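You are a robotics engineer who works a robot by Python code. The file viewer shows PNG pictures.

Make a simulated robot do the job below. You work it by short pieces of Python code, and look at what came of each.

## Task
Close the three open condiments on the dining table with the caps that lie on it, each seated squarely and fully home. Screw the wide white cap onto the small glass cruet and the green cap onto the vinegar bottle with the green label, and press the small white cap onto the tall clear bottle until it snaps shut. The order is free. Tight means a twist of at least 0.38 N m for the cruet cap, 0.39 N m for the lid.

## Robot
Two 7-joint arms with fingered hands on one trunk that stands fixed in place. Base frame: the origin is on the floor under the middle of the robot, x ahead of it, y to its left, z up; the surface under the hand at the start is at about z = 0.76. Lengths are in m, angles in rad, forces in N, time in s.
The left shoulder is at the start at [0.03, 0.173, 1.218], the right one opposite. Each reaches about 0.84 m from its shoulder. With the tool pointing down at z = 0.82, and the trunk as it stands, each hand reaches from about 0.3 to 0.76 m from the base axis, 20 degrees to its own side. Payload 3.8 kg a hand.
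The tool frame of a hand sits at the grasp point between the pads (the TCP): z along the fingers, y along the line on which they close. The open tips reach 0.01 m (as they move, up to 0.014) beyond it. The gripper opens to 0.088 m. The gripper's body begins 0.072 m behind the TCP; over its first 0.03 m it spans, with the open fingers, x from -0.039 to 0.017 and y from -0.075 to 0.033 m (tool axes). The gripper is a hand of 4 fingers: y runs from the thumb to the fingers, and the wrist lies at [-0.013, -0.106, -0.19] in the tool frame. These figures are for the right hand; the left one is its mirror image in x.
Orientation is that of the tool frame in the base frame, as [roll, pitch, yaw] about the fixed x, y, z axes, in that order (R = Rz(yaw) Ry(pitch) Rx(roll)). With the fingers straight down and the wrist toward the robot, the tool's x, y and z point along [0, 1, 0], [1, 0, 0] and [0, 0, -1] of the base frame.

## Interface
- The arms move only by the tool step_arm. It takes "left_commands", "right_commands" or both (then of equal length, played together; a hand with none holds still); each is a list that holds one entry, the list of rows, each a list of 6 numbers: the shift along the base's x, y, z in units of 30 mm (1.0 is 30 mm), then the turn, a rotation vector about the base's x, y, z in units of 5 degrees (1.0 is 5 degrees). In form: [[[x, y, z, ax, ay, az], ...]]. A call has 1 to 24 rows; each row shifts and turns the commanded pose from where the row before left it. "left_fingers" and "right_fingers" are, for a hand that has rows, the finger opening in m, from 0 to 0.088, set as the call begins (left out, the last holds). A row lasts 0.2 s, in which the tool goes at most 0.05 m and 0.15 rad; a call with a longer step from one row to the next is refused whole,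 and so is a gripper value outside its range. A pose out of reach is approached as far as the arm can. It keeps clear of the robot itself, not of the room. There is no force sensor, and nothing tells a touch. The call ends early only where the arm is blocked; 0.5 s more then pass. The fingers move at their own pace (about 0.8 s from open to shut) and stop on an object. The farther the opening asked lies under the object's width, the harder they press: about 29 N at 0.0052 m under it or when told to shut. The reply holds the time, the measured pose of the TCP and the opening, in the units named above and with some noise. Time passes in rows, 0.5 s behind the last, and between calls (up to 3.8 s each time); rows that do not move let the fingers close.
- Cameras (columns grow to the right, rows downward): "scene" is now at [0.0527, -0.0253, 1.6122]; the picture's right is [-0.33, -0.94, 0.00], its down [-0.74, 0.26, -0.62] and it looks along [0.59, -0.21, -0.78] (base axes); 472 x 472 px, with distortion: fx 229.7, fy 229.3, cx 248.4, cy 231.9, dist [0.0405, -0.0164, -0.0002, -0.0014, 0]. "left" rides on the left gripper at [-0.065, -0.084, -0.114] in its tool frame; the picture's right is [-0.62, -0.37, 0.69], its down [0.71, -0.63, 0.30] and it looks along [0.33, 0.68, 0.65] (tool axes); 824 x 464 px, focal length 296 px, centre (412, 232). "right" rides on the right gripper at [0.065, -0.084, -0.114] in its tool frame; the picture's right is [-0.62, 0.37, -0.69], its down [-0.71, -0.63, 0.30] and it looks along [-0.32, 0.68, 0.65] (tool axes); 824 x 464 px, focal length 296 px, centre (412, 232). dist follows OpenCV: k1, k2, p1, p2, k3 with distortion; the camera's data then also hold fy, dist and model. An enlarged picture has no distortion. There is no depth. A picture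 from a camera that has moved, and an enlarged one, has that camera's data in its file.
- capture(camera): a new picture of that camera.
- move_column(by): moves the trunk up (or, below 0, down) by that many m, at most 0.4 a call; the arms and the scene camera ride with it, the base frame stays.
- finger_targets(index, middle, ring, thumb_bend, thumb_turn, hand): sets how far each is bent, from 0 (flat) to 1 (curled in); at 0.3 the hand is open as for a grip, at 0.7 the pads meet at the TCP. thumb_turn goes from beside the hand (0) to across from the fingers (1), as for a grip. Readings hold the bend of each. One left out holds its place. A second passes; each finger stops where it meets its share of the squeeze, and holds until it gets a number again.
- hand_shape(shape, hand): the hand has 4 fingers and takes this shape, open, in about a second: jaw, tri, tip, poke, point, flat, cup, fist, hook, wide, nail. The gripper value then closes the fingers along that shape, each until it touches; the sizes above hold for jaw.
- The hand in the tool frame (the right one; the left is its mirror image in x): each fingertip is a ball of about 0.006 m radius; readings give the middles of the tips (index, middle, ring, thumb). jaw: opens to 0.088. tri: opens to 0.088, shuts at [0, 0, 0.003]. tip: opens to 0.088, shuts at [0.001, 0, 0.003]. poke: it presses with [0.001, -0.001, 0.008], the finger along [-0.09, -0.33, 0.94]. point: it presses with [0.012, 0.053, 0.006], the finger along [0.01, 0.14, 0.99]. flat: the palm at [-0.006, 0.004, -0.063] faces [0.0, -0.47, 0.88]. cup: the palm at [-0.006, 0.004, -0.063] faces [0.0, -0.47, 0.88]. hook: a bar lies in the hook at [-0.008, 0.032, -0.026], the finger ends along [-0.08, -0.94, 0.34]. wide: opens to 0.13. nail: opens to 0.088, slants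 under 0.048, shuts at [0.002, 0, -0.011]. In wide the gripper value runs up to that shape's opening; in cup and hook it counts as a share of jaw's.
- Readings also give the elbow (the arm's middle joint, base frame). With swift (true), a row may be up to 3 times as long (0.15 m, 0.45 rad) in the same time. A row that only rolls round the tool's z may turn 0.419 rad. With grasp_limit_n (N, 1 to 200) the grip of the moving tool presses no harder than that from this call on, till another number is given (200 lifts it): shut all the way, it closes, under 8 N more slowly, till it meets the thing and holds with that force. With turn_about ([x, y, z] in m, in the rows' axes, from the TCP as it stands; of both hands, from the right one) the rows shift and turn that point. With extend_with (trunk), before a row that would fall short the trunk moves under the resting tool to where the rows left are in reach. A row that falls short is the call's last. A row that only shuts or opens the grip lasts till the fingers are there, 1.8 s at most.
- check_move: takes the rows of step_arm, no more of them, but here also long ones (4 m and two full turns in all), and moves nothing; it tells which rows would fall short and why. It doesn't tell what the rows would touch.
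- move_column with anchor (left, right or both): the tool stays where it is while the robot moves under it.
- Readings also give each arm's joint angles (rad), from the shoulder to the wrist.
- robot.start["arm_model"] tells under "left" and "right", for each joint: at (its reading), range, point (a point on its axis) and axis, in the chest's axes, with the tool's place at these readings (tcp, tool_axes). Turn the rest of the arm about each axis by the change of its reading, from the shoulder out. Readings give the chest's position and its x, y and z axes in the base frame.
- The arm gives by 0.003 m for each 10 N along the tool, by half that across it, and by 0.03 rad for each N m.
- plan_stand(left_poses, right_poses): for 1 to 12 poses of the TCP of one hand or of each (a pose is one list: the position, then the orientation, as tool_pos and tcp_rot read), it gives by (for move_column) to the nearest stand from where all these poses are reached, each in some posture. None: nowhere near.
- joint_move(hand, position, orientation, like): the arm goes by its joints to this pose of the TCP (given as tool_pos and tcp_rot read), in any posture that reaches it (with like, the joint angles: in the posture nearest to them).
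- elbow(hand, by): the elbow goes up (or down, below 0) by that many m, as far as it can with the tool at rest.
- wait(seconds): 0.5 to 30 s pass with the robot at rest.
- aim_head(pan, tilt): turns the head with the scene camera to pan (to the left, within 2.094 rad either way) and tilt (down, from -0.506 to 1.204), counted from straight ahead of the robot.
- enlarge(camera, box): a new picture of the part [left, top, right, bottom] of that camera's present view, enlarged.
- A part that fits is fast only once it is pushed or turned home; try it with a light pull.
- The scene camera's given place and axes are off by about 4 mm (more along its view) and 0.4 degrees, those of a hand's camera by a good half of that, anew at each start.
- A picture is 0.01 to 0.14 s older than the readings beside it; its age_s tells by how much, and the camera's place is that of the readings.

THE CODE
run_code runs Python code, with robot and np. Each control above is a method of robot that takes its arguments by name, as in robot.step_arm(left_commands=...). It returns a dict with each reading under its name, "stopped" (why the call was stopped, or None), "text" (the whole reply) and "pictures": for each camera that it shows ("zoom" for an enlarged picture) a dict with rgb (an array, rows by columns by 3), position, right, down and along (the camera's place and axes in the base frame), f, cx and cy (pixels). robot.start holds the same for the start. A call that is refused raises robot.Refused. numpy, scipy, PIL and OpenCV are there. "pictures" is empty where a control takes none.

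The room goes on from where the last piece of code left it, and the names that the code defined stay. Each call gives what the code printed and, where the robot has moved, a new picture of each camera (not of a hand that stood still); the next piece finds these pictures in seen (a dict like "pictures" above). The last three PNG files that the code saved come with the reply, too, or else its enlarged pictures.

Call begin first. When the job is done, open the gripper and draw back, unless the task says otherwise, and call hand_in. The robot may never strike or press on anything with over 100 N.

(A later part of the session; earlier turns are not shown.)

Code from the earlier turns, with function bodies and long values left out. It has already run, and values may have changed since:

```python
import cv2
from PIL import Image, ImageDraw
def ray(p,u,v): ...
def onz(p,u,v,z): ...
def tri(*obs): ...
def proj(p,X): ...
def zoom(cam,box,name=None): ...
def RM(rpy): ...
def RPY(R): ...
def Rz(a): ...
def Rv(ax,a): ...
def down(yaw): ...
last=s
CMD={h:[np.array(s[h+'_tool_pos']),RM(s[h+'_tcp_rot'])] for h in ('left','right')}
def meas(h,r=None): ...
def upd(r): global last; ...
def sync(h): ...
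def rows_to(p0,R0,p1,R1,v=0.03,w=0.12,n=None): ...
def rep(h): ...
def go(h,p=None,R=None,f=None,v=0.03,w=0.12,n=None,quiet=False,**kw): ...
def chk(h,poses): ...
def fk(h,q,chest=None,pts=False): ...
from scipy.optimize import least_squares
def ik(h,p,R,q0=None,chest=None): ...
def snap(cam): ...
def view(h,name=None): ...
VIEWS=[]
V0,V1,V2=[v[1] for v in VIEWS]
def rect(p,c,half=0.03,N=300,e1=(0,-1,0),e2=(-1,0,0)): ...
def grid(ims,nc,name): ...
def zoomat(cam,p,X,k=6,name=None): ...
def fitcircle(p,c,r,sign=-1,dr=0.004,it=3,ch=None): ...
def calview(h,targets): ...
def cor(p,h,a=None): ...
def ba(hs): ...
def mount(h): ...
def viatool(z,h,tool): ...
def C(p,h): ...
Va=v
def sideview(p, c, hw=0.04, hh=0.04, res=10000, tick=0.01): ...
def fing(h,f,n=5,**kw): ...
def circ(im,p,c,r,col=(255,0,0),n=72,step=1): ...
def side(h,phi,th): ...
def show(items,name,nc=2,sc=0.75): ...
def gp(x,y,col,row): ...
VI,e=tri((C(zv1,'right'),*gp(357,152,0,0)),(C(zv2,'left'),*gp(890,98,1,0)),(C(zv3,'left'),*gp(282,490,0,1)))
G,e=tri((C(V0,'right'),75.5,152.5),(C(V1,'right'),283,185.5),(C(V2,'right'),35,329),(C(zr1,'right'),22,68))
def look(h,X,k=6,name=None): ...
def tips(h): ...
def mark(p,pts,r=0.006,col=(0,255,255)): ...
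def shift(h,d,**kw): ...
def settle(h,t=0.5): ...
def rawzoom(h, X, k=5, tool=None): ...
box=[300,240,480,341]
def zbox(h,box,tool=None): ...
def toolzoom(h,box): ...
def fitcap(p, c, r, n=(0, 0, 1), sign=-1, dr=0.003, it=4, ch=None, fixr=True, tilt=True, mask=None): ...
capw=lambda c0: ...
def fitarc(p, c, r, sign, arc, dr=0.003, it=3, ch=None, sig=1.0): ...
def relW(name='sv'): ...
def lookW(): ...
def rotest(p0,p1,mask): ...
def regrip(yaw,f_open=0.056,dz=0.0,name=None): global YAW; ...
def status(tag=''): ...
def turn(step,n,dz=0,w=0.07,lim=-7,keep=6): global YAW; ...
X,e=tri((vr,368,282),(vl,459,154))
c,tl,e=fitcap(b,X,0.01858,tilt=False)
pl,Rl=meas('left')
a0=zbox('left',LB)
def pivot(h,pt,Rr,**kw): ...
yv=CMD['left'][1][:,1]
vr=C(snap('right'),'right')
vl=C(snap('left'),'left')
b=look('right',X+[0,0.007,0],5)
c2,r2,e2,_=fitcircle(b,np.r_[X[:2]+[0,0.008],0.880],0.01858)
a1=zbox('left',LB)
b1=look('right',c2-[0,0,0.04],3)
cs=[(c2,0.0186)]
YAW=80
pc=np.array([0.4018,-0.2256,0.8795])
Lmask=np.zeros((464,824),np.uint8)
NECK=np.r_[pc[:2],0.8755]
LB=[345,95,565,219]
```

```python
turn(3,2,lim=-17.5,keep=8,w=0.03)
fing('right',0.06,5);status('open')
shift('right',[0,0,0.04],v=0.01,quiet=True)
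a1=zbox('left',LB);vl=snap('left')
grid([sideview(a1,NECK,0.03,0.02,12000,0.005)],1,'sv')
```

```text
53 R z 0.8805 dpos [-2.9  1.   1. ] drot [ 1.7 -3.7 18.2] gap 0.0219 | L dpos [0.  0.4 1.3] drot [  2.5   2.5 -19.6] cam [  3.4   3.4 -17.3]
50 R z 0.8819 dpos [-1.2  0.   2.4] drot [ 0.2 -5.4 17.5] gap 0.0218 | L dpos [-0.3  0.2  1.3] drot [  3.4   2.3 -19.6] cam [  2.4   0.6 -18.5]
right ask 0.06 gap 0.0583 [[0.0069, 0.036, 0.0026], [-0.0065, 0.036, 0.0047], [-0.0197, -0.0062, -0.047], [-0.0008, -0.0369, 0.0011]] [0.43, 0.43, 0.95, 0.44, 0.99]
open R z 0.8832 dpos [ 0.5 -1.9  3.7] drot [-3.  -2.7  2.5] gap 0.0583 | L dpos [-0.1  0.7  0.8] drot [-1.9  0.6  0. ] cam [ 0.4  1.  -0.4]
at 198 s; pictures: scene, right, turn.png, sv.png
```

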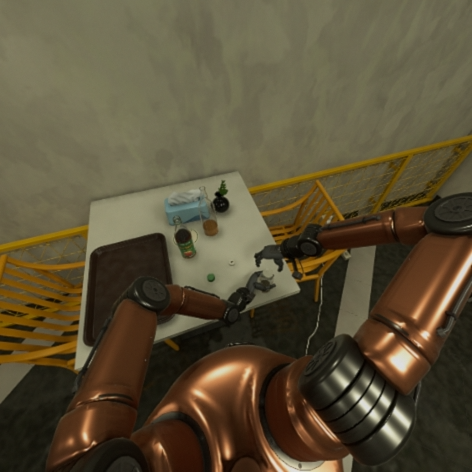

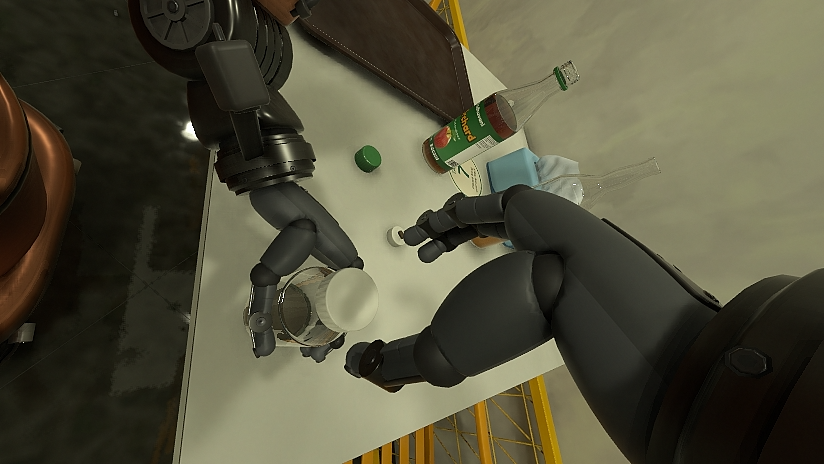

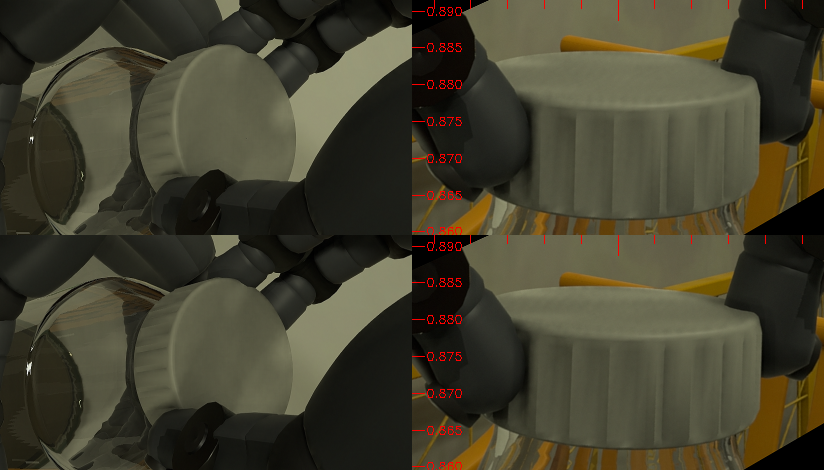

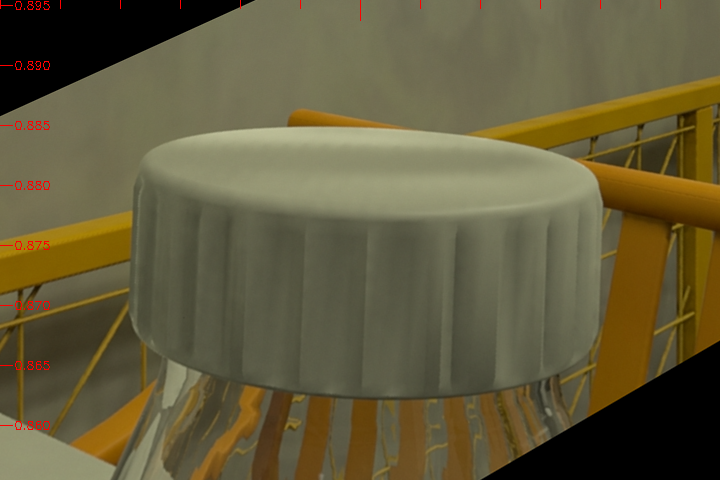

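```python
go('right',[0.45,-0.28,0.97],down(55),quiet=True)
shift('left',[0,0,0.004],v=0.002,quiet=True)
shift('left',[-0.004,-0.028,0],v=0.007,quiet=True)
shift('left',[0,0,-0.004],v=0.002,quiet=True)
fing('left',0.0,3,grasp_limit_n=8)
fing('left',0.05,4);fing('left',0.065,3);fing('left',0.088,4)
a=snap('left')
Rl=CMD['left'][1];hd=Rl[:,2]*[1,1,0];hd/=np.linalg.norm(hd)
shift('left',-hd*0.075+[0,0,0.01],v=0.012,quiet=True)
shift('left',-hd*0.04+[0,0,0.06],v=0.02);settle('left')
Image.fromarray(a['rgb']).save('g.png')
```

```text
left ask 0.0 gap 0.0306 [[-0.006, 0.0177, 0.0033], [0.0084, 0.0157, 0.0021], [0.023, 0.0214, 0.0], [-0.0014, -0.024, 0.0018]] [0.6, 0.62, 0.56, 0.53, 1.0]
left ask 0.05 gap 0.0493 [[-0.005, 0.0312, 0.0018], [0.0093, 0.0307, 0.0041], [0.0224, 0.0312, -0.0004], [-0.0007, -0.0319, 0.0022]] [0.47, 0.48, 0.48, 0.48, 0.99]
left ask 0.065 gap 0.0641 [[-0.0053, 0.0382, 0.0029], [0.0094, 0.0373, 0.003], [0.0231, 0.0384, 0.0004], [-0.0002, -0.0393, 0.0017]] [0.41, 0.4, 0.41, 0.41, 0.99]
left ask 0.088 gap 0.0821 [[-0.0056, 0.0494, 0.0019], [0.0083, 0.0495, 0.0034], [0.0227, 0.0501, 0.0004], [-0.0017, -0.0512, 0.0003]] [0.3, 0.3, 0.3, 0.36, 0.97]
left pos [ 0.4136 -0.164   0.8797] err mm [-0.8  0.1 -1.7] rot err mrad [1.4 3.1 0.6] gap 0.0821 q [0.209, 1.587, 0.274, 1.749, -0.984, -0.878, 0.845]
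left pos [ 0.4137 -0.1639  0.8794] err mm [-0.7  0.2 -2. ] rot err mrad [1.1 1.4 0.4] gap 0.0821 q [0.209, 1.588, 0.272, 1.747, -0.986, -0.878, 0.846]
at 212 s; pictures: scene, right, left, g.png
```

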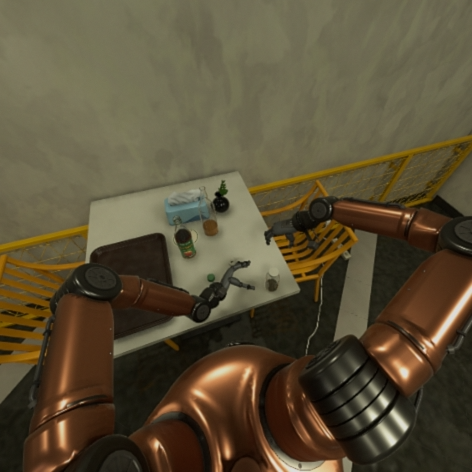

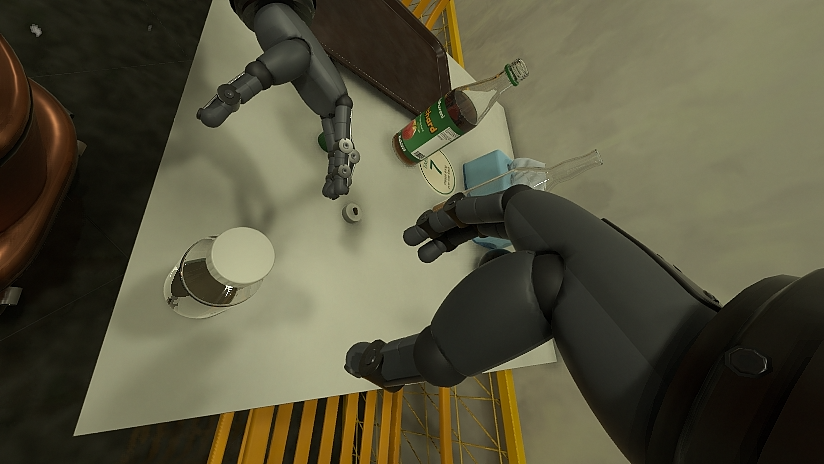

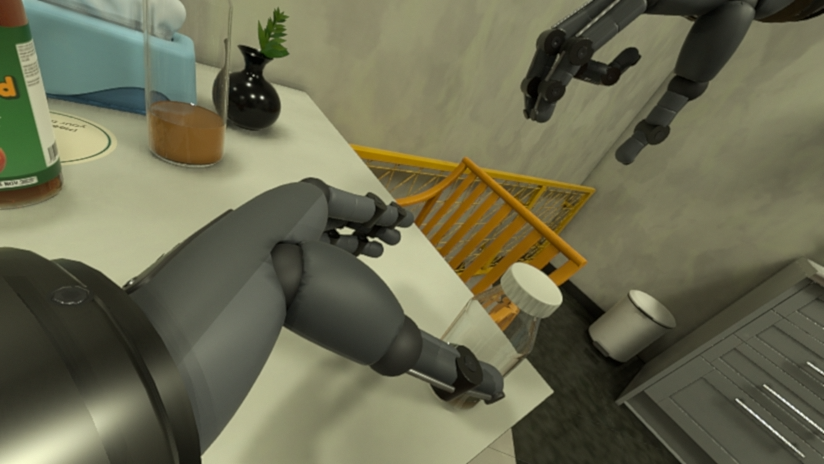

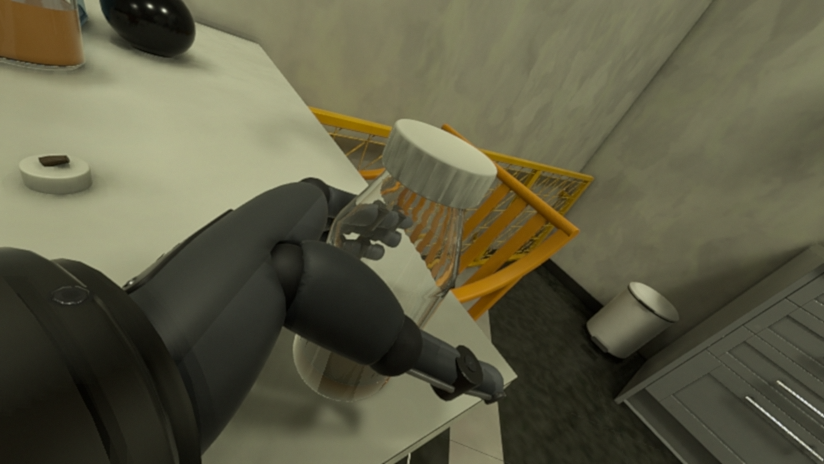

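```python
vr=C(snap('right'),'right');vl=C(snap('left'),'left');print('cruet now',tri((vr,243,256),(vl,534,286)))
go('left',[0.43,0.0,0.92],side('left',-95,15),quiet=True)
go('left',[0.50,0.15,0.89],side('left',-90,10));fing('left',0.088,3)
go('right',[0.50,-0.12,0.96],down(60),f=0.05,quiet=True)
go('right',[G[0],G[1],0.82],down(70),v=0.02);settle('right')
vl=C(snap('left'),'left')
b=look('right',G,4);a=look('left',VI-[0,0,0.11],1.3)
gch=lambda I:I[...,1]-0.5*(I[...,0]+I[...,2])
c,r_,e,n=fitcircle(b,np.r_[G[:2],0.7745],0.0152,ch=gch,dr=0.002);print(c,r_,e)
show([(b,[(np.r_[G[:2],0.7745],0.015),(np.r_[G[:2],0.7605],0.0155)])],'g',nc=1,sc=1)
grid([sideview(vl,VI-[0,0,0.115],0.06,0.135,3000)],1,'sv')
```

```text
cruet now (array([ 0.398 , -0.2483,  0.8772]), [0.0002, 0.0002])
left pos [0.5012 0.1499 0.8887] err mm [ 1.2 -0.1 -1.3] rot err mrad [-2.8  3.9  2.9] gap 0.0821 q [0.639, 1.349, 0.017, 1.473, -1.634, -1.138, 1.588]
left ask 0.088 gap 0.0821 [[-0.0046, 0.0501, 0.002], [0.0083, 0.0495, 0.0034], [0.0227, 0.0501, 0.0004], [-0.0017, -0.0512, 0.0003]] [0.3, 0.3, 0.3, 0.36, 0.97]
right pos [ 0.5085 -0.0281  0.8203] err mm [-2.2 -1.   0.3] rot err mrad [-1.8 -0.4 -0.5] gap 0.0484 q [0.59, 1.492, 0.757, 1.504, -1.318, 0.438, -0.515]
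right pos [ 0.5085 -0.0283  0.8203] err mm [-2.2 -1.2  0.3] rot err mrad [-1.8 -0.4 -0.5] gap 0.0484 q [0.59, 1.492, 0.757, 1.506, -1.318, 0.436, -0.515]
[ 0.5116 -0.0283  0.7745] 0.01628037766858509 0.5697722063699451
at 228 s; pictures: scene, right, left, g.png, sv.png
```

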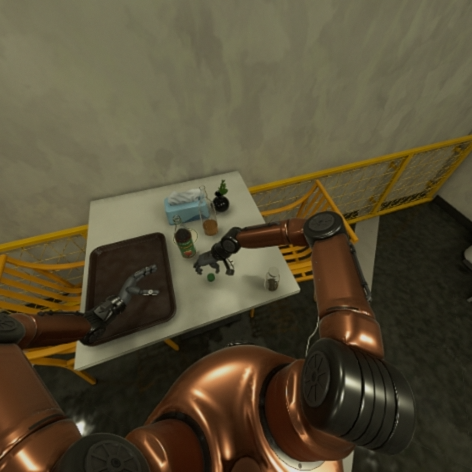

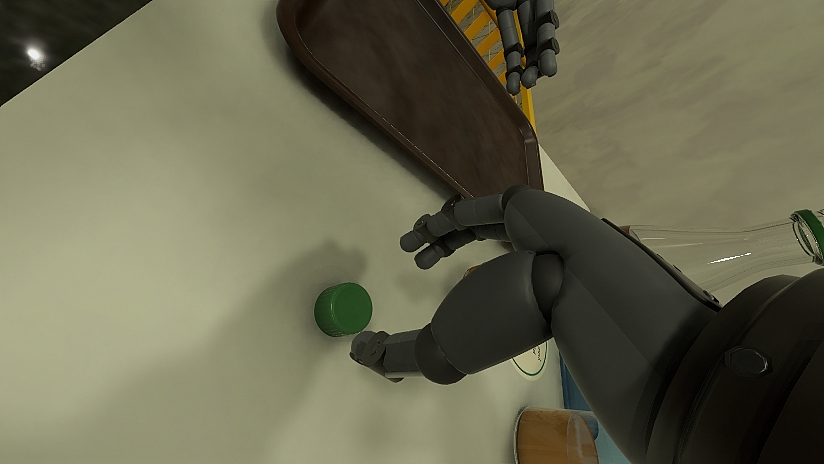

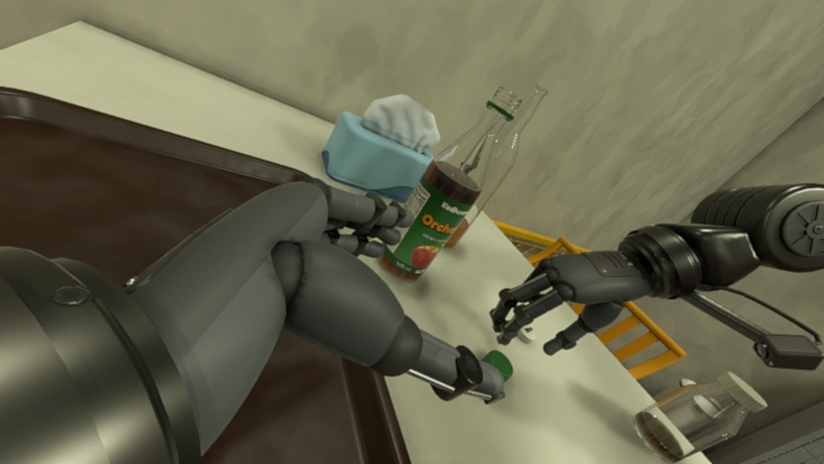

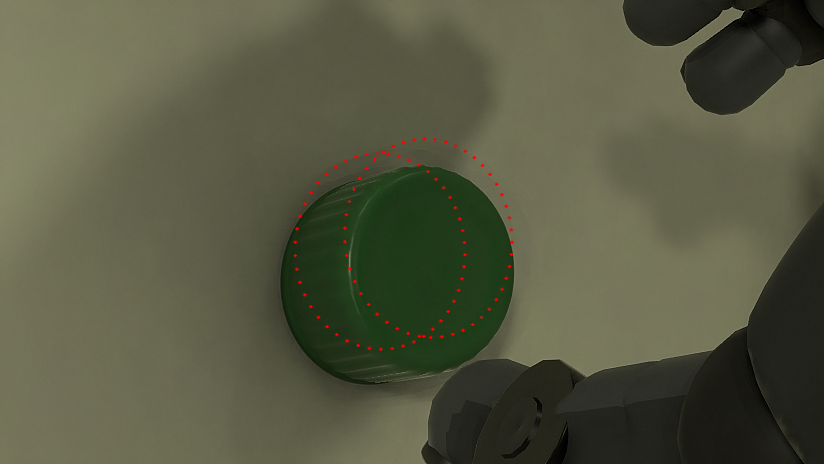

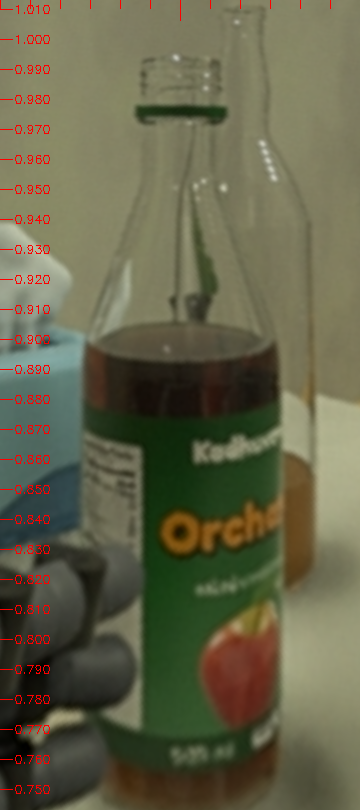

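```python
def greenhull(p,c):
    I=p['rgb'].astype(float);m=((I[...,1]>1.28*I[...,0])&(I[...,1]>1.25*I[...,2])).astype(np.uint8)
    m=cv2.morphologyEx(m,cv2.MORPH_CLOSE,np.ones((3,3)));n,lab,st,cen=cv2.connectedComponentsWithStats(m)
    u=proj(p,c)[0];d=[np.linalg.norm(cen[i]-u) if st[i,4]>150 else 1e9 for i in range(1,n)];i=1+int(np.argmin(d))
    ys,xs=np.nonzero(lab==i);return np.c_[xs,ys]+0.5
dirs=np.stack([np.cos(np.linspace(0,2*np.pi,36,endpoint=False)),np.sin(np.linspace(0,2*np.pi,36,endpoint=False))])
def cylpts(x,z0=0.7605):
    th=np.linspace(0,2*np.pi,90);cs=np.c_[np.cos(th),np.sin(th)]
    return np.vstack([np.c_[x[:2]+x[3]*cs,np.full(90,z0)],np.c_[x[:2]+x[3]*cs,np.full(90,x[2]-0.0015)],np.c_[x[:2]+(x[3]-0.0015)*cs,np.full(90,x[2])]])
def fitgreen(ps,fix=None):
    H=[(greenhull(p,G)@dirs).max(0)+0.5 for p in ps]
    def f(x):
        r=np.concatenate([((proj(p,cylpts(x))@dirs).max(0)-h)*(np.linalg.norm(p['position']-G)/p['f'])*1e3 for p,h in zip(ps,H)])
        return r if fix is None else np.r_[r,(x[2:]-fix)*1e5]
    o=least_squares(f,[G[0],G[1],0.776,0.0155],x_scale=1e-3,loss='soft_l1',f_scale=0.3);return o.x,np.median(abs(o.fun))
for nm,p in [('now',b),('V0',C(V0,'right')),('V1',C(V1,'right')),('Va',C(Va,'right'))]+[(str(i),C(VIEWS[i][1],'right')) for i in (11,)]:
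    print(nm,fitgreen([p]),fitgreen([p],[0.7768,0.0157]))
```

```text
now (array([ 0.5099, -0.0326,  0.7787,  0.0154]), np.float64(0.13172907639930043)) (array([ 0.5104, -0.0323,  0.7768,  0.0157]), np.float64(0.1727819747335874))
V0 (array([ 0.5083, -0.0298,  0.7792,  0.0153]), np.float64(0.15635773634171138)) (array([ 0.5087, -0.0293,  0.7768,  0.0157]), np.float64(0.1884605918275137))
V1 (array([ 0.5082, -0.0304,  0.7785,  0.0155]), np.float64(0.12197055279730203)) (array([ 0.5085, -0.03  ,  0.7768,  0.0157]), np.float64(0.24467510029174383))
Va (array([ 0.5095, -0.0293,  0.7783,  0.0156]), np.float64(0.12462359887039881)) (array([ 0.5097, -0.0289,  0.7768,  0.0157]), np.float64(0.21693598113932222))
11 (array([ 0.5095, -0.0294,  0.7793,  0.0154]), np.float64(0.11115396767397728)) (array([ 0.5099, -0.0291,  0.7768,  0.0157]), np.float64(0.2543811356114709))
at 228 s; pictures: none, as the robot has not moved
```

```python
G=np.array([0.509,-0.030,0.7787])
def greenrel():
    b=zbox('right',box);x,e=fitgreen([b],[0.7787,0.0154]);d=x[:2]-CMD['right'][0][:2];print('cap - cmd',d*1e3,e);return b,d
go('right',[0.5098,-0.031,0.795],v=0.01);settle('right')
b,d=greenrel()
go('right',[*(CMD['right'][0][:2]+d),0.7755],v=0.006);settle('right')
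b,d=greenrel();a=look('left',G,6)
show([(b,[]),(a,[])],'g',nc=1,sc=1)
```

```text
right pos [ 0.5095 -0.0304  0.7961] err mm [-0.3  0.6  1.1] rot err mrad [-1.8 -0.4 -0.5] gap 0.0484 q [0.6, 1.552, 0.749, 1.445, -1.309, 0.429, -0.578]
right pos [ 0.5098 -0.0301  0.7961] err mm [0.  0.9 1.1] rot err mrad [-1.8 -0.4 -0.5] gap 0.0484 q [0.6, 1.552, 0.749, 1.443, -1.307, 0.431, -0.578]
cap - cmd [-0.7108 -0.6617] 0.10888244194281405
right pos [ 0.5094 -0.0318  0.7757] err mm [ 0.3 -0.1  0.2] rot err mrad [-1.2  1.5 -0.5] gap 0.0484 q [0.607, 1.602, 0.744, 1.395, -1.3, 0.426, -0.628]
right pos [ 0.5094 -0.0319  0.7759] err mm [ 0.3 -0.2  0.4] rot err mrad [-1.8 -0.4 -0.5] gap 0.0484 q [0.607, 1.6, 0.744, 1.395, -1.3, 0.424, -0.628]
cap - cmd [-0.1611  0.487 ] 0.09375982039509718
at 236 s; pictures: scene, right, g.png
```

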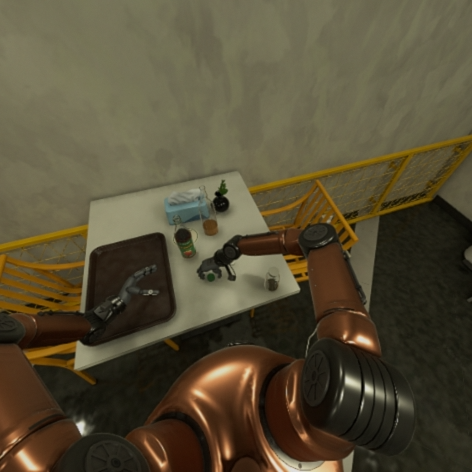

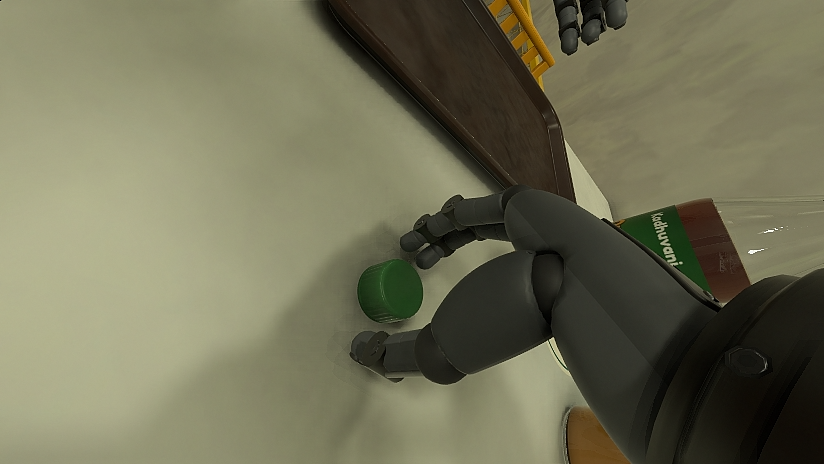

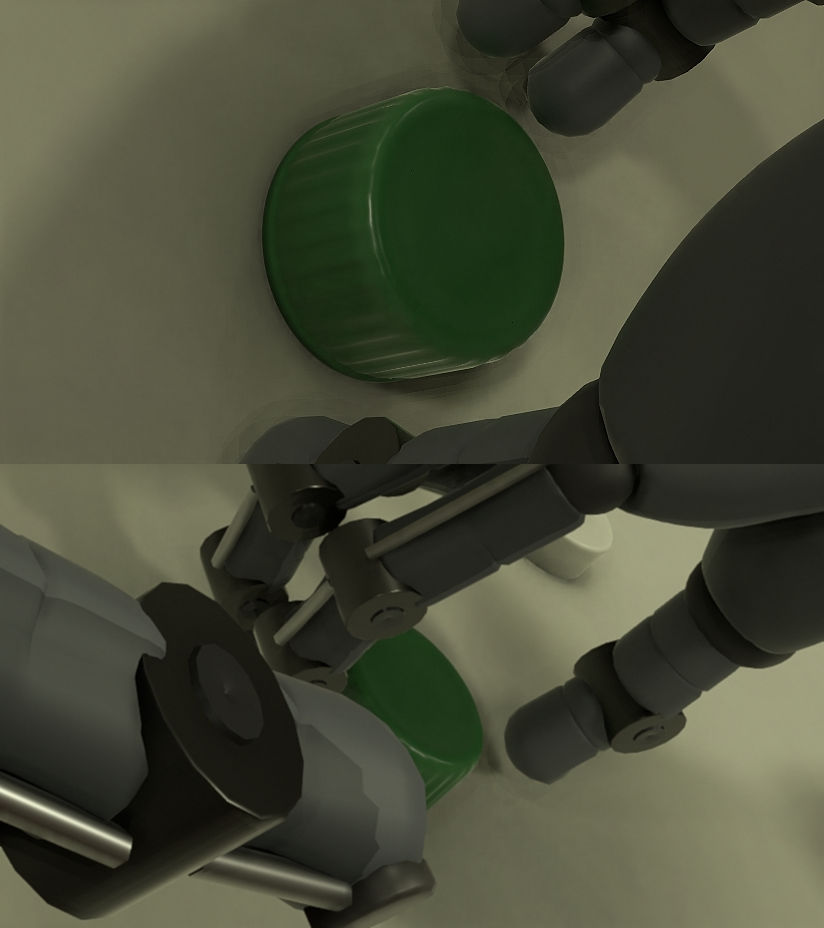

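```python
shift('right',[0,0,-0.0008],quiet=True)
fing('right',0.036,3)
fing('right',0.0,6,grasp_limit_n=7)
fing('right',0.0,4,grasp_limit_n=15)
b0=zbox('right',box)
shift('right',[0,0,0.05],v=0.01,quiet=True)
go('right',[0.53,-0.08,0.98],v=0.025);settle('right')
b1=zbox('right',box);show([(b0,[]),(b1,[])],'g')
pv=np.r_[VI[:2],0.997]
chk('right',[(pv+[0,0,0.04],down(120)),(pv,down(120)),(pv,down(80)),(pv,down(40)),(pv,down(0))])
for yaw in (130,110,90,60,30,0,-20):
    q,e=ik('right',pv,down(yaw));_,_,J=fk('right',q,pts=True);print(yaw,np.round(q,2),round(e,3),np.round(J[3],2),np.round(J[5],2))
for phi in (-80,-70,-60,-50):
    R=side('left',phi,5);p=np.r_[VI[:2],0.862]+R[:,2]*0.018
    q,e=ik('left',p,R);_,_,J=fk('left',q,pts=True);cam=viatool(vl,'left',(p,R))
    print(phi,np.round(q,2),round(e,3),np.round(J[3],2),np.round(J[5],2),proj(cam,[VI,VI+[0,0,0.02]]),cam['position'])
```

```text
right ask 0.036 gap 0.0358 [[0.0079, 0.0239, 0.0024], [-0.0069, 0.0235, 0.0025], [-0.0208, -0.006, -0.0458], [-0.0007, -0.025, 0.0031]] [0.54, 0.54, 0.95, 0.54, 1.0]
right ask 0.0 gap 0.0251 [[0.0074, 0.0189, 0.0047], [-0.0069, 0.0191, 0.0033], [-0.0204, -0.0039, -0.0553], [-0.0003, -0.0197, 0.0019]] [0.58, 0.59, 1.0, 0.58, 1.0]
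right ask 0.0 gap 0.0233 [[0.0069, 0.0173, 0.0027], [-0.0081, 0.0176, 0.004], [-0.0204, -0.0039, -0.0553], [0.0001, -0.0192, 0.0016]] [0.59, 0.6, 1.0, 0.59, 1.0]
right pos [ 0.5291 -0.0825  0.9819] err mm [-0.9 -2.5  1.9] rot err mrad [ 0.2 -1.1 -0.5] gap 0.0234 q [0.707, 1.213, 1.025, 1.63, -1.101, 0.712, -0.599]
right pos [ 0.5301 -0.0807  0.9823] err mm [ 0.1 -0.7  2.3] rot err mrad [-1.8 -0.4 -0.5] gap 0.0234 q [0.705, 1.213, 1.025, 1.63, -1.101, 0.71, -0.599]
right hand would fall short: row 1, 2, 3 (row 1: the arm is stretched; short by 0.065 m and 0.314 rad; another posture of the arm reaches the last pose; with extend_with the robot looks for a place from which the rows are in reach)
right fingertips at the last pose, as now bent (base frame): [[0.681, 0.04, 0.995], [0.681, 0.025, 0.995], [0.659, 0.012, 1.053], [0.644, 0.032, 0.996]]
130 [-0.05  1.63  1.18  0.23 -0.97  1.52 -1.96] 0.677 [ 0.35 -0.12  1.21] [ 0.64 -0.06  1.2 ]
110 [-0.03  1.63  1.2   0.23 -0.93  1.41 -1.68] 0.45 [ 0.35 -0.12  1.21] [ 0.65 -0.07  1.19]
90 [-0.02  1.64  1.19  0.23 -0.93  1.28 -1.39] 0.202 [ 0.35 -0.12  1.2 ] [ 0.65 -0.08  1.19]
60 [ 0.17  1.5   1.03  0.77 -1.06  0.88 -0.62] 0.001 [ 0.35 -0.2   1.22] [ 0.62 -0.06  1.19]
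30 [ 0.14  1.34  0.78  1.09 -1.45  0.66  0.41] 0.001 [ 0.35 -0.21  1.26] [ 0.58 -0.03  1.19]
0 [ 0.08  1.38  0.84  1.12 -1.88  0.96  1.18] 0.001 [ 0.35 -0.19  1.26] [0.56 0.02 1.19]
-20 [-0.05  1.4   0.72  1.   -1.82  1.12  1.49] 0.001 [ 0.35 -0.14  1.26] [0.56 0.06 1.19]
-80 [ 0.32  1.86  0.19  0.6  -1.47 -0.89  1.93] 0.001 [0.32 0.21 1.07] [0.53 0.18 0.86] [[633.0015  -8.7232]
 [692.2553 -82.4743]] [0.564  0.1072 0.9348]
-70 [ 0.37  1.8   0.31  0.85 -1.21 -0.83  1.54] 0.0 [0.32 0.23 1.09] [0.5  0.16 0.86] [[633.0015  -8.7232]
 [692.2553 -82.4743]] [0.5526 0.089  0.9348]
-60 [ 0.38  1.78  0.35  0.98 -0.89 -0.88  1.24] 0.0 [0.32 0.23 1.09] [0.48 0.13 0.86] [[633.0015  -8.7232]
 [692.2553 -82.4743]] [0.5446 0.069  0.9348]
-50 [ 0.36  1.8   0.39  1.05 -0.64 -0.98  1.02] 0.0 [0.32 0.23 1.09] [0.47 0.1  0.86] [[633.0015  -8.7232]
 [692.2553 -82.4743]] [0.5401 0.0479 0.9348]
at 251 s; pictures: scene, right, g.png
```

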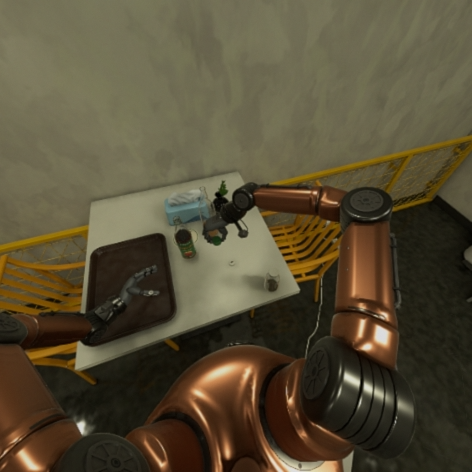

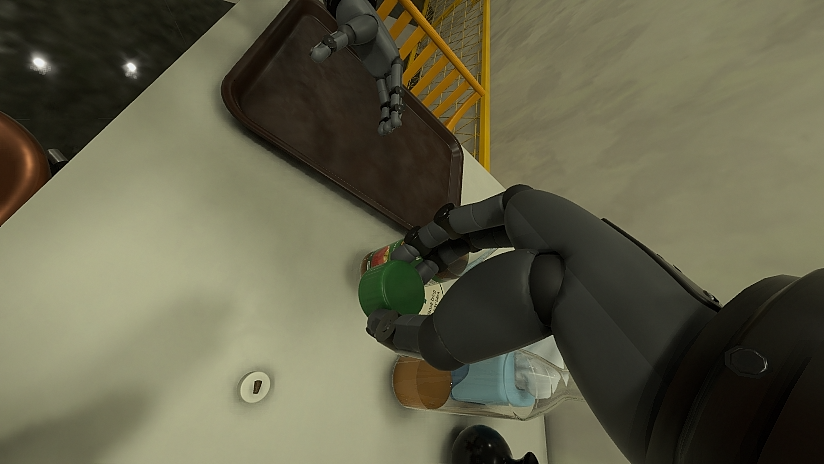

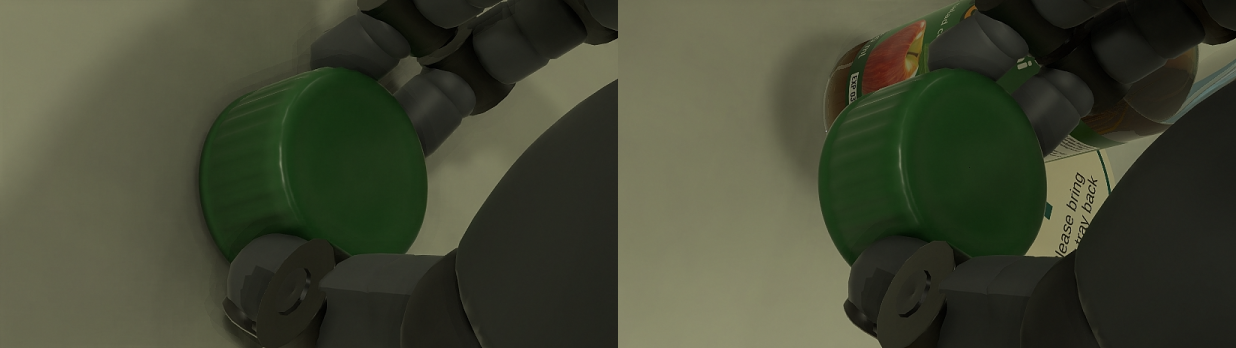

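```python
RLv=side('left',-60,0);pLv=np.r_[VI[:2],0.870]
cam=viatool(vl,'left',(pLv+RLv[:,2]*0.018,RLv));print(proj(cam,[VI,VI+[0,0,0.01]]))
upd(robot.hand_shape(shape='wide',hand='left'));print(last['left_fingertips'],last['left_finger_gap'])
chk('left',[(pLv-RLv[:,2]*0.09,RLv),(pLv+RLv[:,2]*0.02,RLv)])
go('left',pLv-RLv[:,2]*0.09,RLv,v=0.02,quiet=True)
go('right',[0.62,-0.02,1.05],down(50),v=0.02)
go('left',pLv-RLv[:,2]*0.03,RLv,v=0.012);settle('left')
vr=C(snap('right'),'right');vl=C(snap('left'),'left')
grid([rect(vr,pLv+[0,0,0.005],0.12,720),rect(vr,pLv+[0,0,0.005],0.12,720)*0][:1],1,'g')
```

```text
[[620.9289  40.4984]
 [646.4901  12.6799]]
[[-0.0049, 0.0697, -0.0103], [0.0095, 0.0699, -0.0102], [0.0231, 0.07, -0.0136], [0.0002, -0.07, -0.0123]] 0.1255
every row is in reach
left fingertips at the last pose, as now bent (base frame): [[0.728, 0.061, 0.875], [0.728, 0.061, 0.86], [0.727, 0.063, 0.847], [0.606, -0.008, 0.87]]
right pos [ 0.621  -0.0194  1.0499] err mm [ 1.   0.6 -0.1] rot err mrad [-2.6  0.9 -2.5] gap 0.0234 q [0.361, 1.169, 0.927, 1.307, -1.133, 0.719, -0.168]
left pos [0.6491 0.0595 0.8681] err mm [ 1.4  0.5 -1.9] rot err mrad [ 0.1  7.8 -1. ] gap 0.1295 q [0.506, 1.735, 0.361, 1.107, -1.014, -0.977, 1.292]
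left pos [0.6489 0.0597 0.8682] err mm [ 1.2  0.7 -1.8] rot err mrad [ 1.6  8.6 -1. ] gap 0.1295 q [0.506, 1.733, 0.361, 1.108, -1.014, -0.977, 1.29]
at 259 s; pictures: scene, right, left, g.png
```

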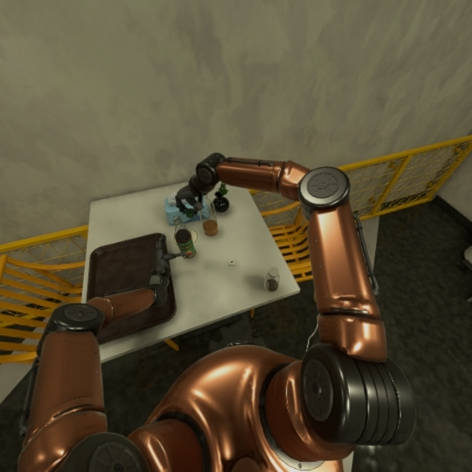

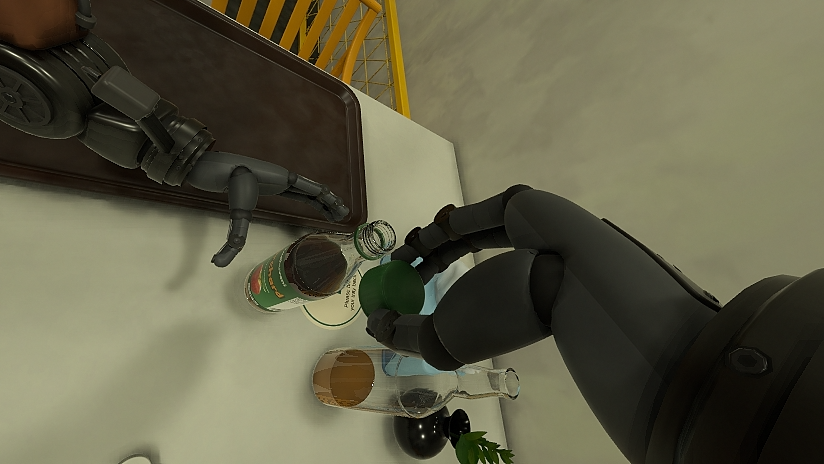

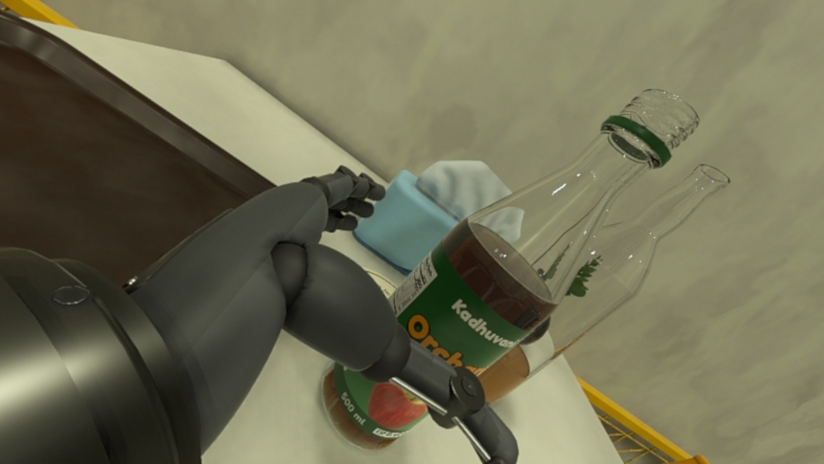

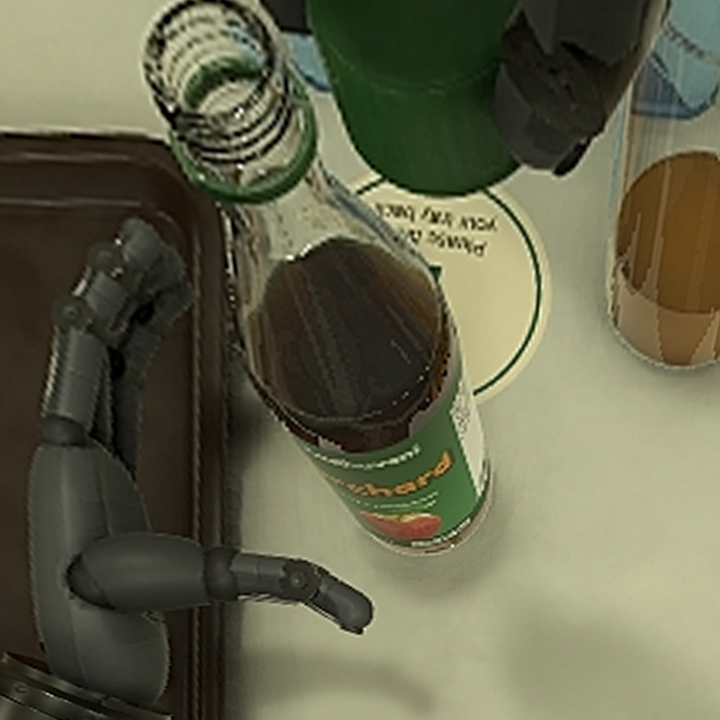

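```python
go('left',pLv+RLv[:,2]*0.017-[0.001,0.0005,0],RLv,v=0.007);settle('left')
LB=[520,0,740,124]
rb=[230,195,430,308]
a0=zbox('left',LB);b0=zbox('right',rb,meas('right'))
fing('left',0.09,4)
fing('left',0.0,8,grasp_limit_n=5)
a1=zbox('left',LB);b1=zbox('right',rb,meas('right'))
cs=[(VI,0.0125),(np.r_[VI[:2],0.7605],0.033)]
show([(a0,cs),(b0,cs),(a1,cs),(b1,cs)],'g')
```

```text
left pos [0.6699 0.0189 0.8684] err mm [-0.3  1.1 -1.6] rot err mrad [ 0.9  5.7 -1. ] gap 0.1295 q [0.405, 1.81, 0.401, 0.962, -0.974, -0.916, 1.299]
left pos [0.6698 0.0192 0.8681] err mm [-0.4  1.4 -1.9] rot err mrad [ 1.6  8.6 -1. ] gap 0.1295 q [0.405, 1.81, 0.401, 0.963, -0.974, -0.916, 1.297]
left ask 0.09 gap 0.0876 [[-0.0051, 0.0503, 0.0029], [0.0087, 0.051, 0.0024], [0.0237, 0.0524, 0.0005], [0.0005, -0.0516, 0.0013]] [0.3, 0.29, 0.29, 0.27, 0.97]
left ask 0.0 gap 0.0704 [[-0.0055, 0.0397, 0.0049], [0.0087, 0.0298, 0.0047], [0.023, 0.0333, 0.0007], [0.0003, -0.0442, 0.0031]] [0.38, 0.48, 0.46, 0.34, 0.98]
at 266 s; pictures: scene, left, g.png
```

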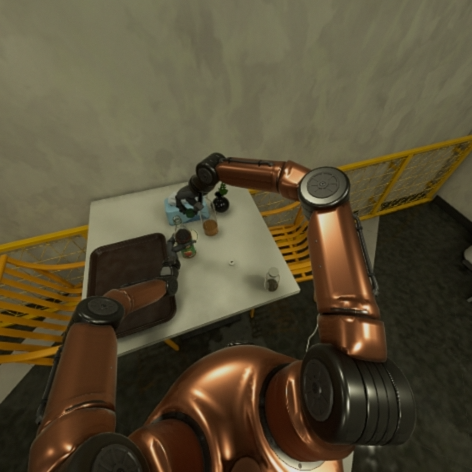

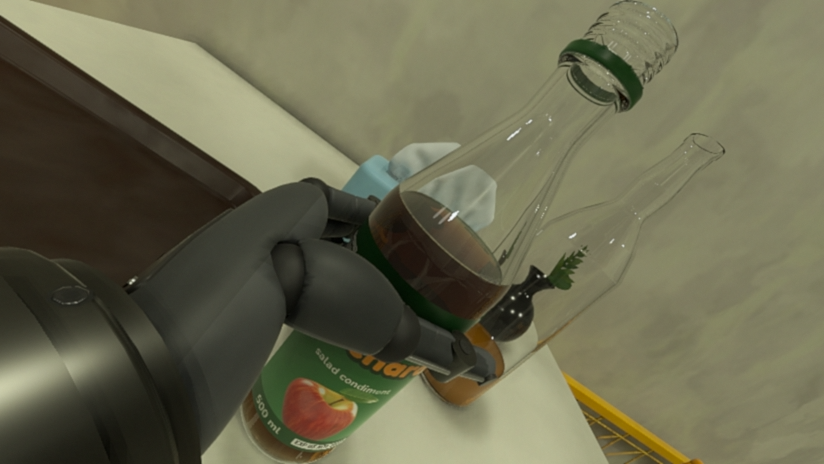

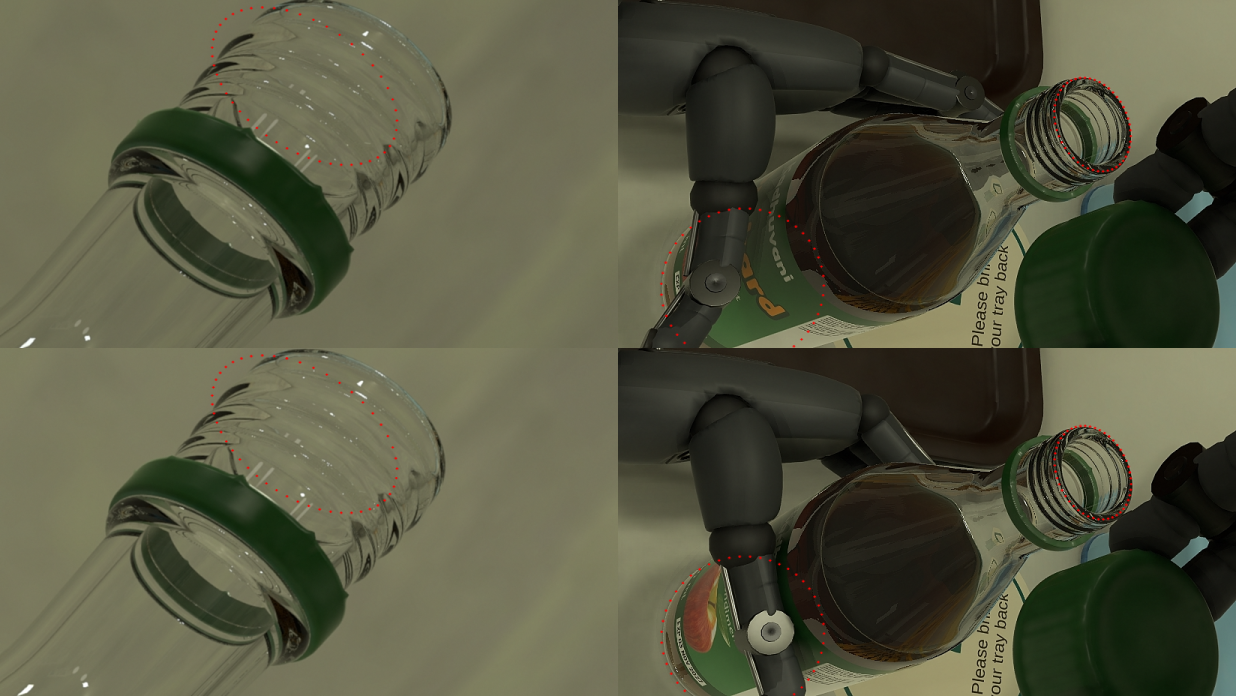

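```python
fing('left',0.0,5,grasp_limit_n=14)
a1=zbox('left',LB,meas('left'));b1=zbox('right',rb,meas('right'))
fing('left',0.0,6,grasp_limit_n=200)
a2=zbox('left',LB,meas('left'));b2=zbox('right',rb,meas('right'))
show([(a1,cs),(b1,cs),(a2,cs),(b2,cs)],'g');rep('left')
```

```text
left ask 0.0 gap 0.069 [[-0.0054, 0.0357, 0.0052], [0.0087, 0.0298, 0.0047], [0.0236, 0.0315, -0.0009], [-0.0006, -0.0398, 0.0042]] [0.41, 0.48, 0.47, 0.35, 0.98]
left ask 0.0 gap 0.0641 [[-0.0047, 0.0326, 0.0037], [0.0101, 0.0283, 0.0047], [0.0236, 0.0315, -0.0009], [-0.002, -0.0364, 0.0039]] [0.45, 0.48, 0.47, 0.36, 0.99]
left pos [0.6699 0.0187 0.8685] err mm [-0.3  0.9 -1.5] rot err mrad [-1.9  3.3 -0.8] gap 0.0641 q [0.405, 1.813, 0.401, 0.956, -0.977, -0.92, 1.3]
at 269 s; pictures: scene, left, g.png
```

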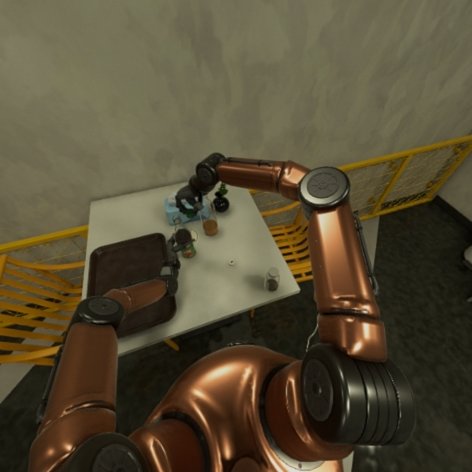

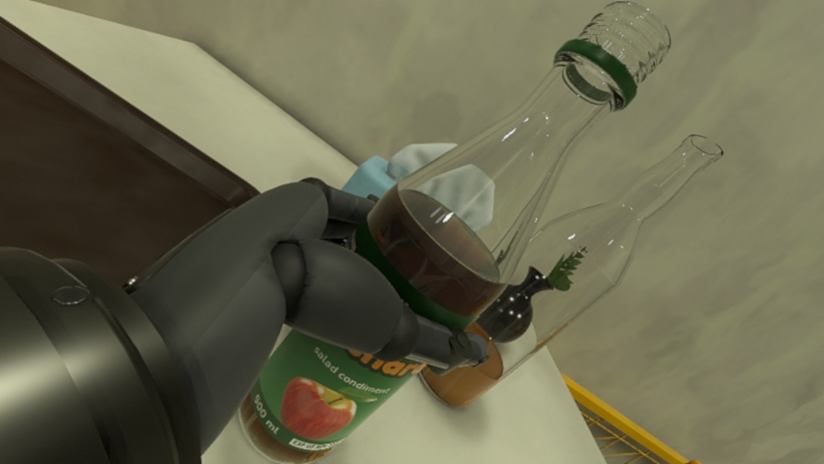

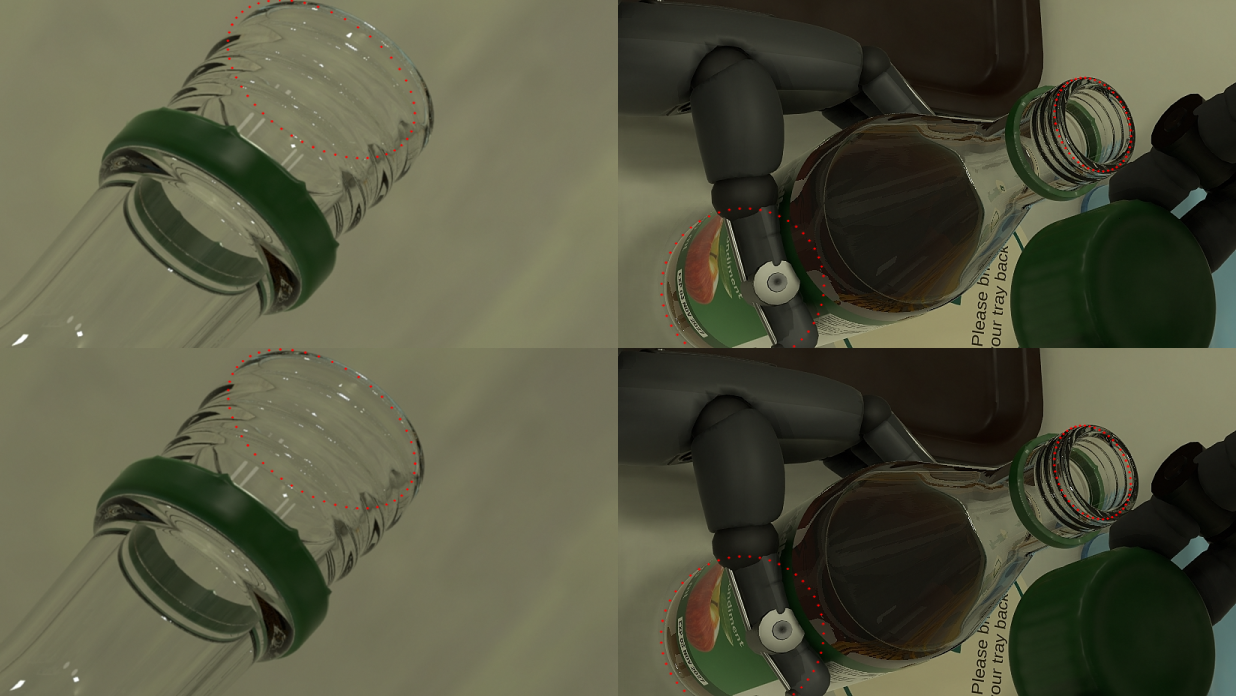

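```python
def fitgreen_tool(b,x0=(0,0,-0.004)):
    # cap in the tool frame from its outline, leaving out the part behind the thumb
    pts=greenhull(b,np.array([0,0,0.003]));h=(pts@dirs).max(0)+0.5;ang=np.degrees(np.arctan2(dirs[1],dirs[0]))
    ok=~((ang>35)&(ang<160))
    def model(x):
        P=cylpts(np.array([0,0,0.0182,0.0154]),0.0)*[1,1,-1]+[x[0],x[1],x[2]+0.0182];return P
    o=least_squares(lambda x:np.r_[((proj(b,model(x))@dirs).max(0)-h)[ok],(x[2]-x0[2])*3e3],x0,x_scale=1e-3,loss='soft_l1');return o.x,np.median(abs(o.fun))
go('right',[0.62,-0.04,1.04],down(60),quiet=True);upd(robot.wait(seconds=0.5))
bt=toolzoom('right',box);cG,e=fitgreen_tool(bt);print('cap top centre in tool',cG,e)
VI=VI+[0.0015,0.001,0.0005]
go('right',np.r_[VI[:2],1.04],v=0.015,quiet=True)
go('right',np.r_[VI[:2],1.024],v=0.006);settle('right')
b=zbox('right',box,meas('right'));a=zbox('left',LB,meas('left'))
pr,Rr=meas('right');cw=pr+Rr@cG
show([(bt,[(cG,0.014),(cG+[0,0,0.0182],0.0154)]),(b,[(VI,0.0125),(VI-[0,0,0.0155],0.0154),(cw-[0,0,0.0182],0.0154)])],'g',nc=1,sc=1)
```

```text
cap top centre in tool [ 0.0263 -0.0376 -0.0439] 20.210345816238203
right pos [0.6647 0.0356 1.0247] err mm [0.5 1.5 0.7] rot err mrad [ 4.1 -0.1 -2. ] gap 0.0231 q [0.138, 1.443, 1.002, 0.761, -1.002, 0.911, -0.614]
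right pos [0.6647 0.0354 1.0249] err mm [0.5 1.3 0.9] rot err mrad [ 4.1 -0.1 -2. ] gap 0.0231 q [0.138, 1.443, 1.002, 0.761, -1.002, 0.911, -0.614]
at 274 s; pictures: scene, right, g.png
```

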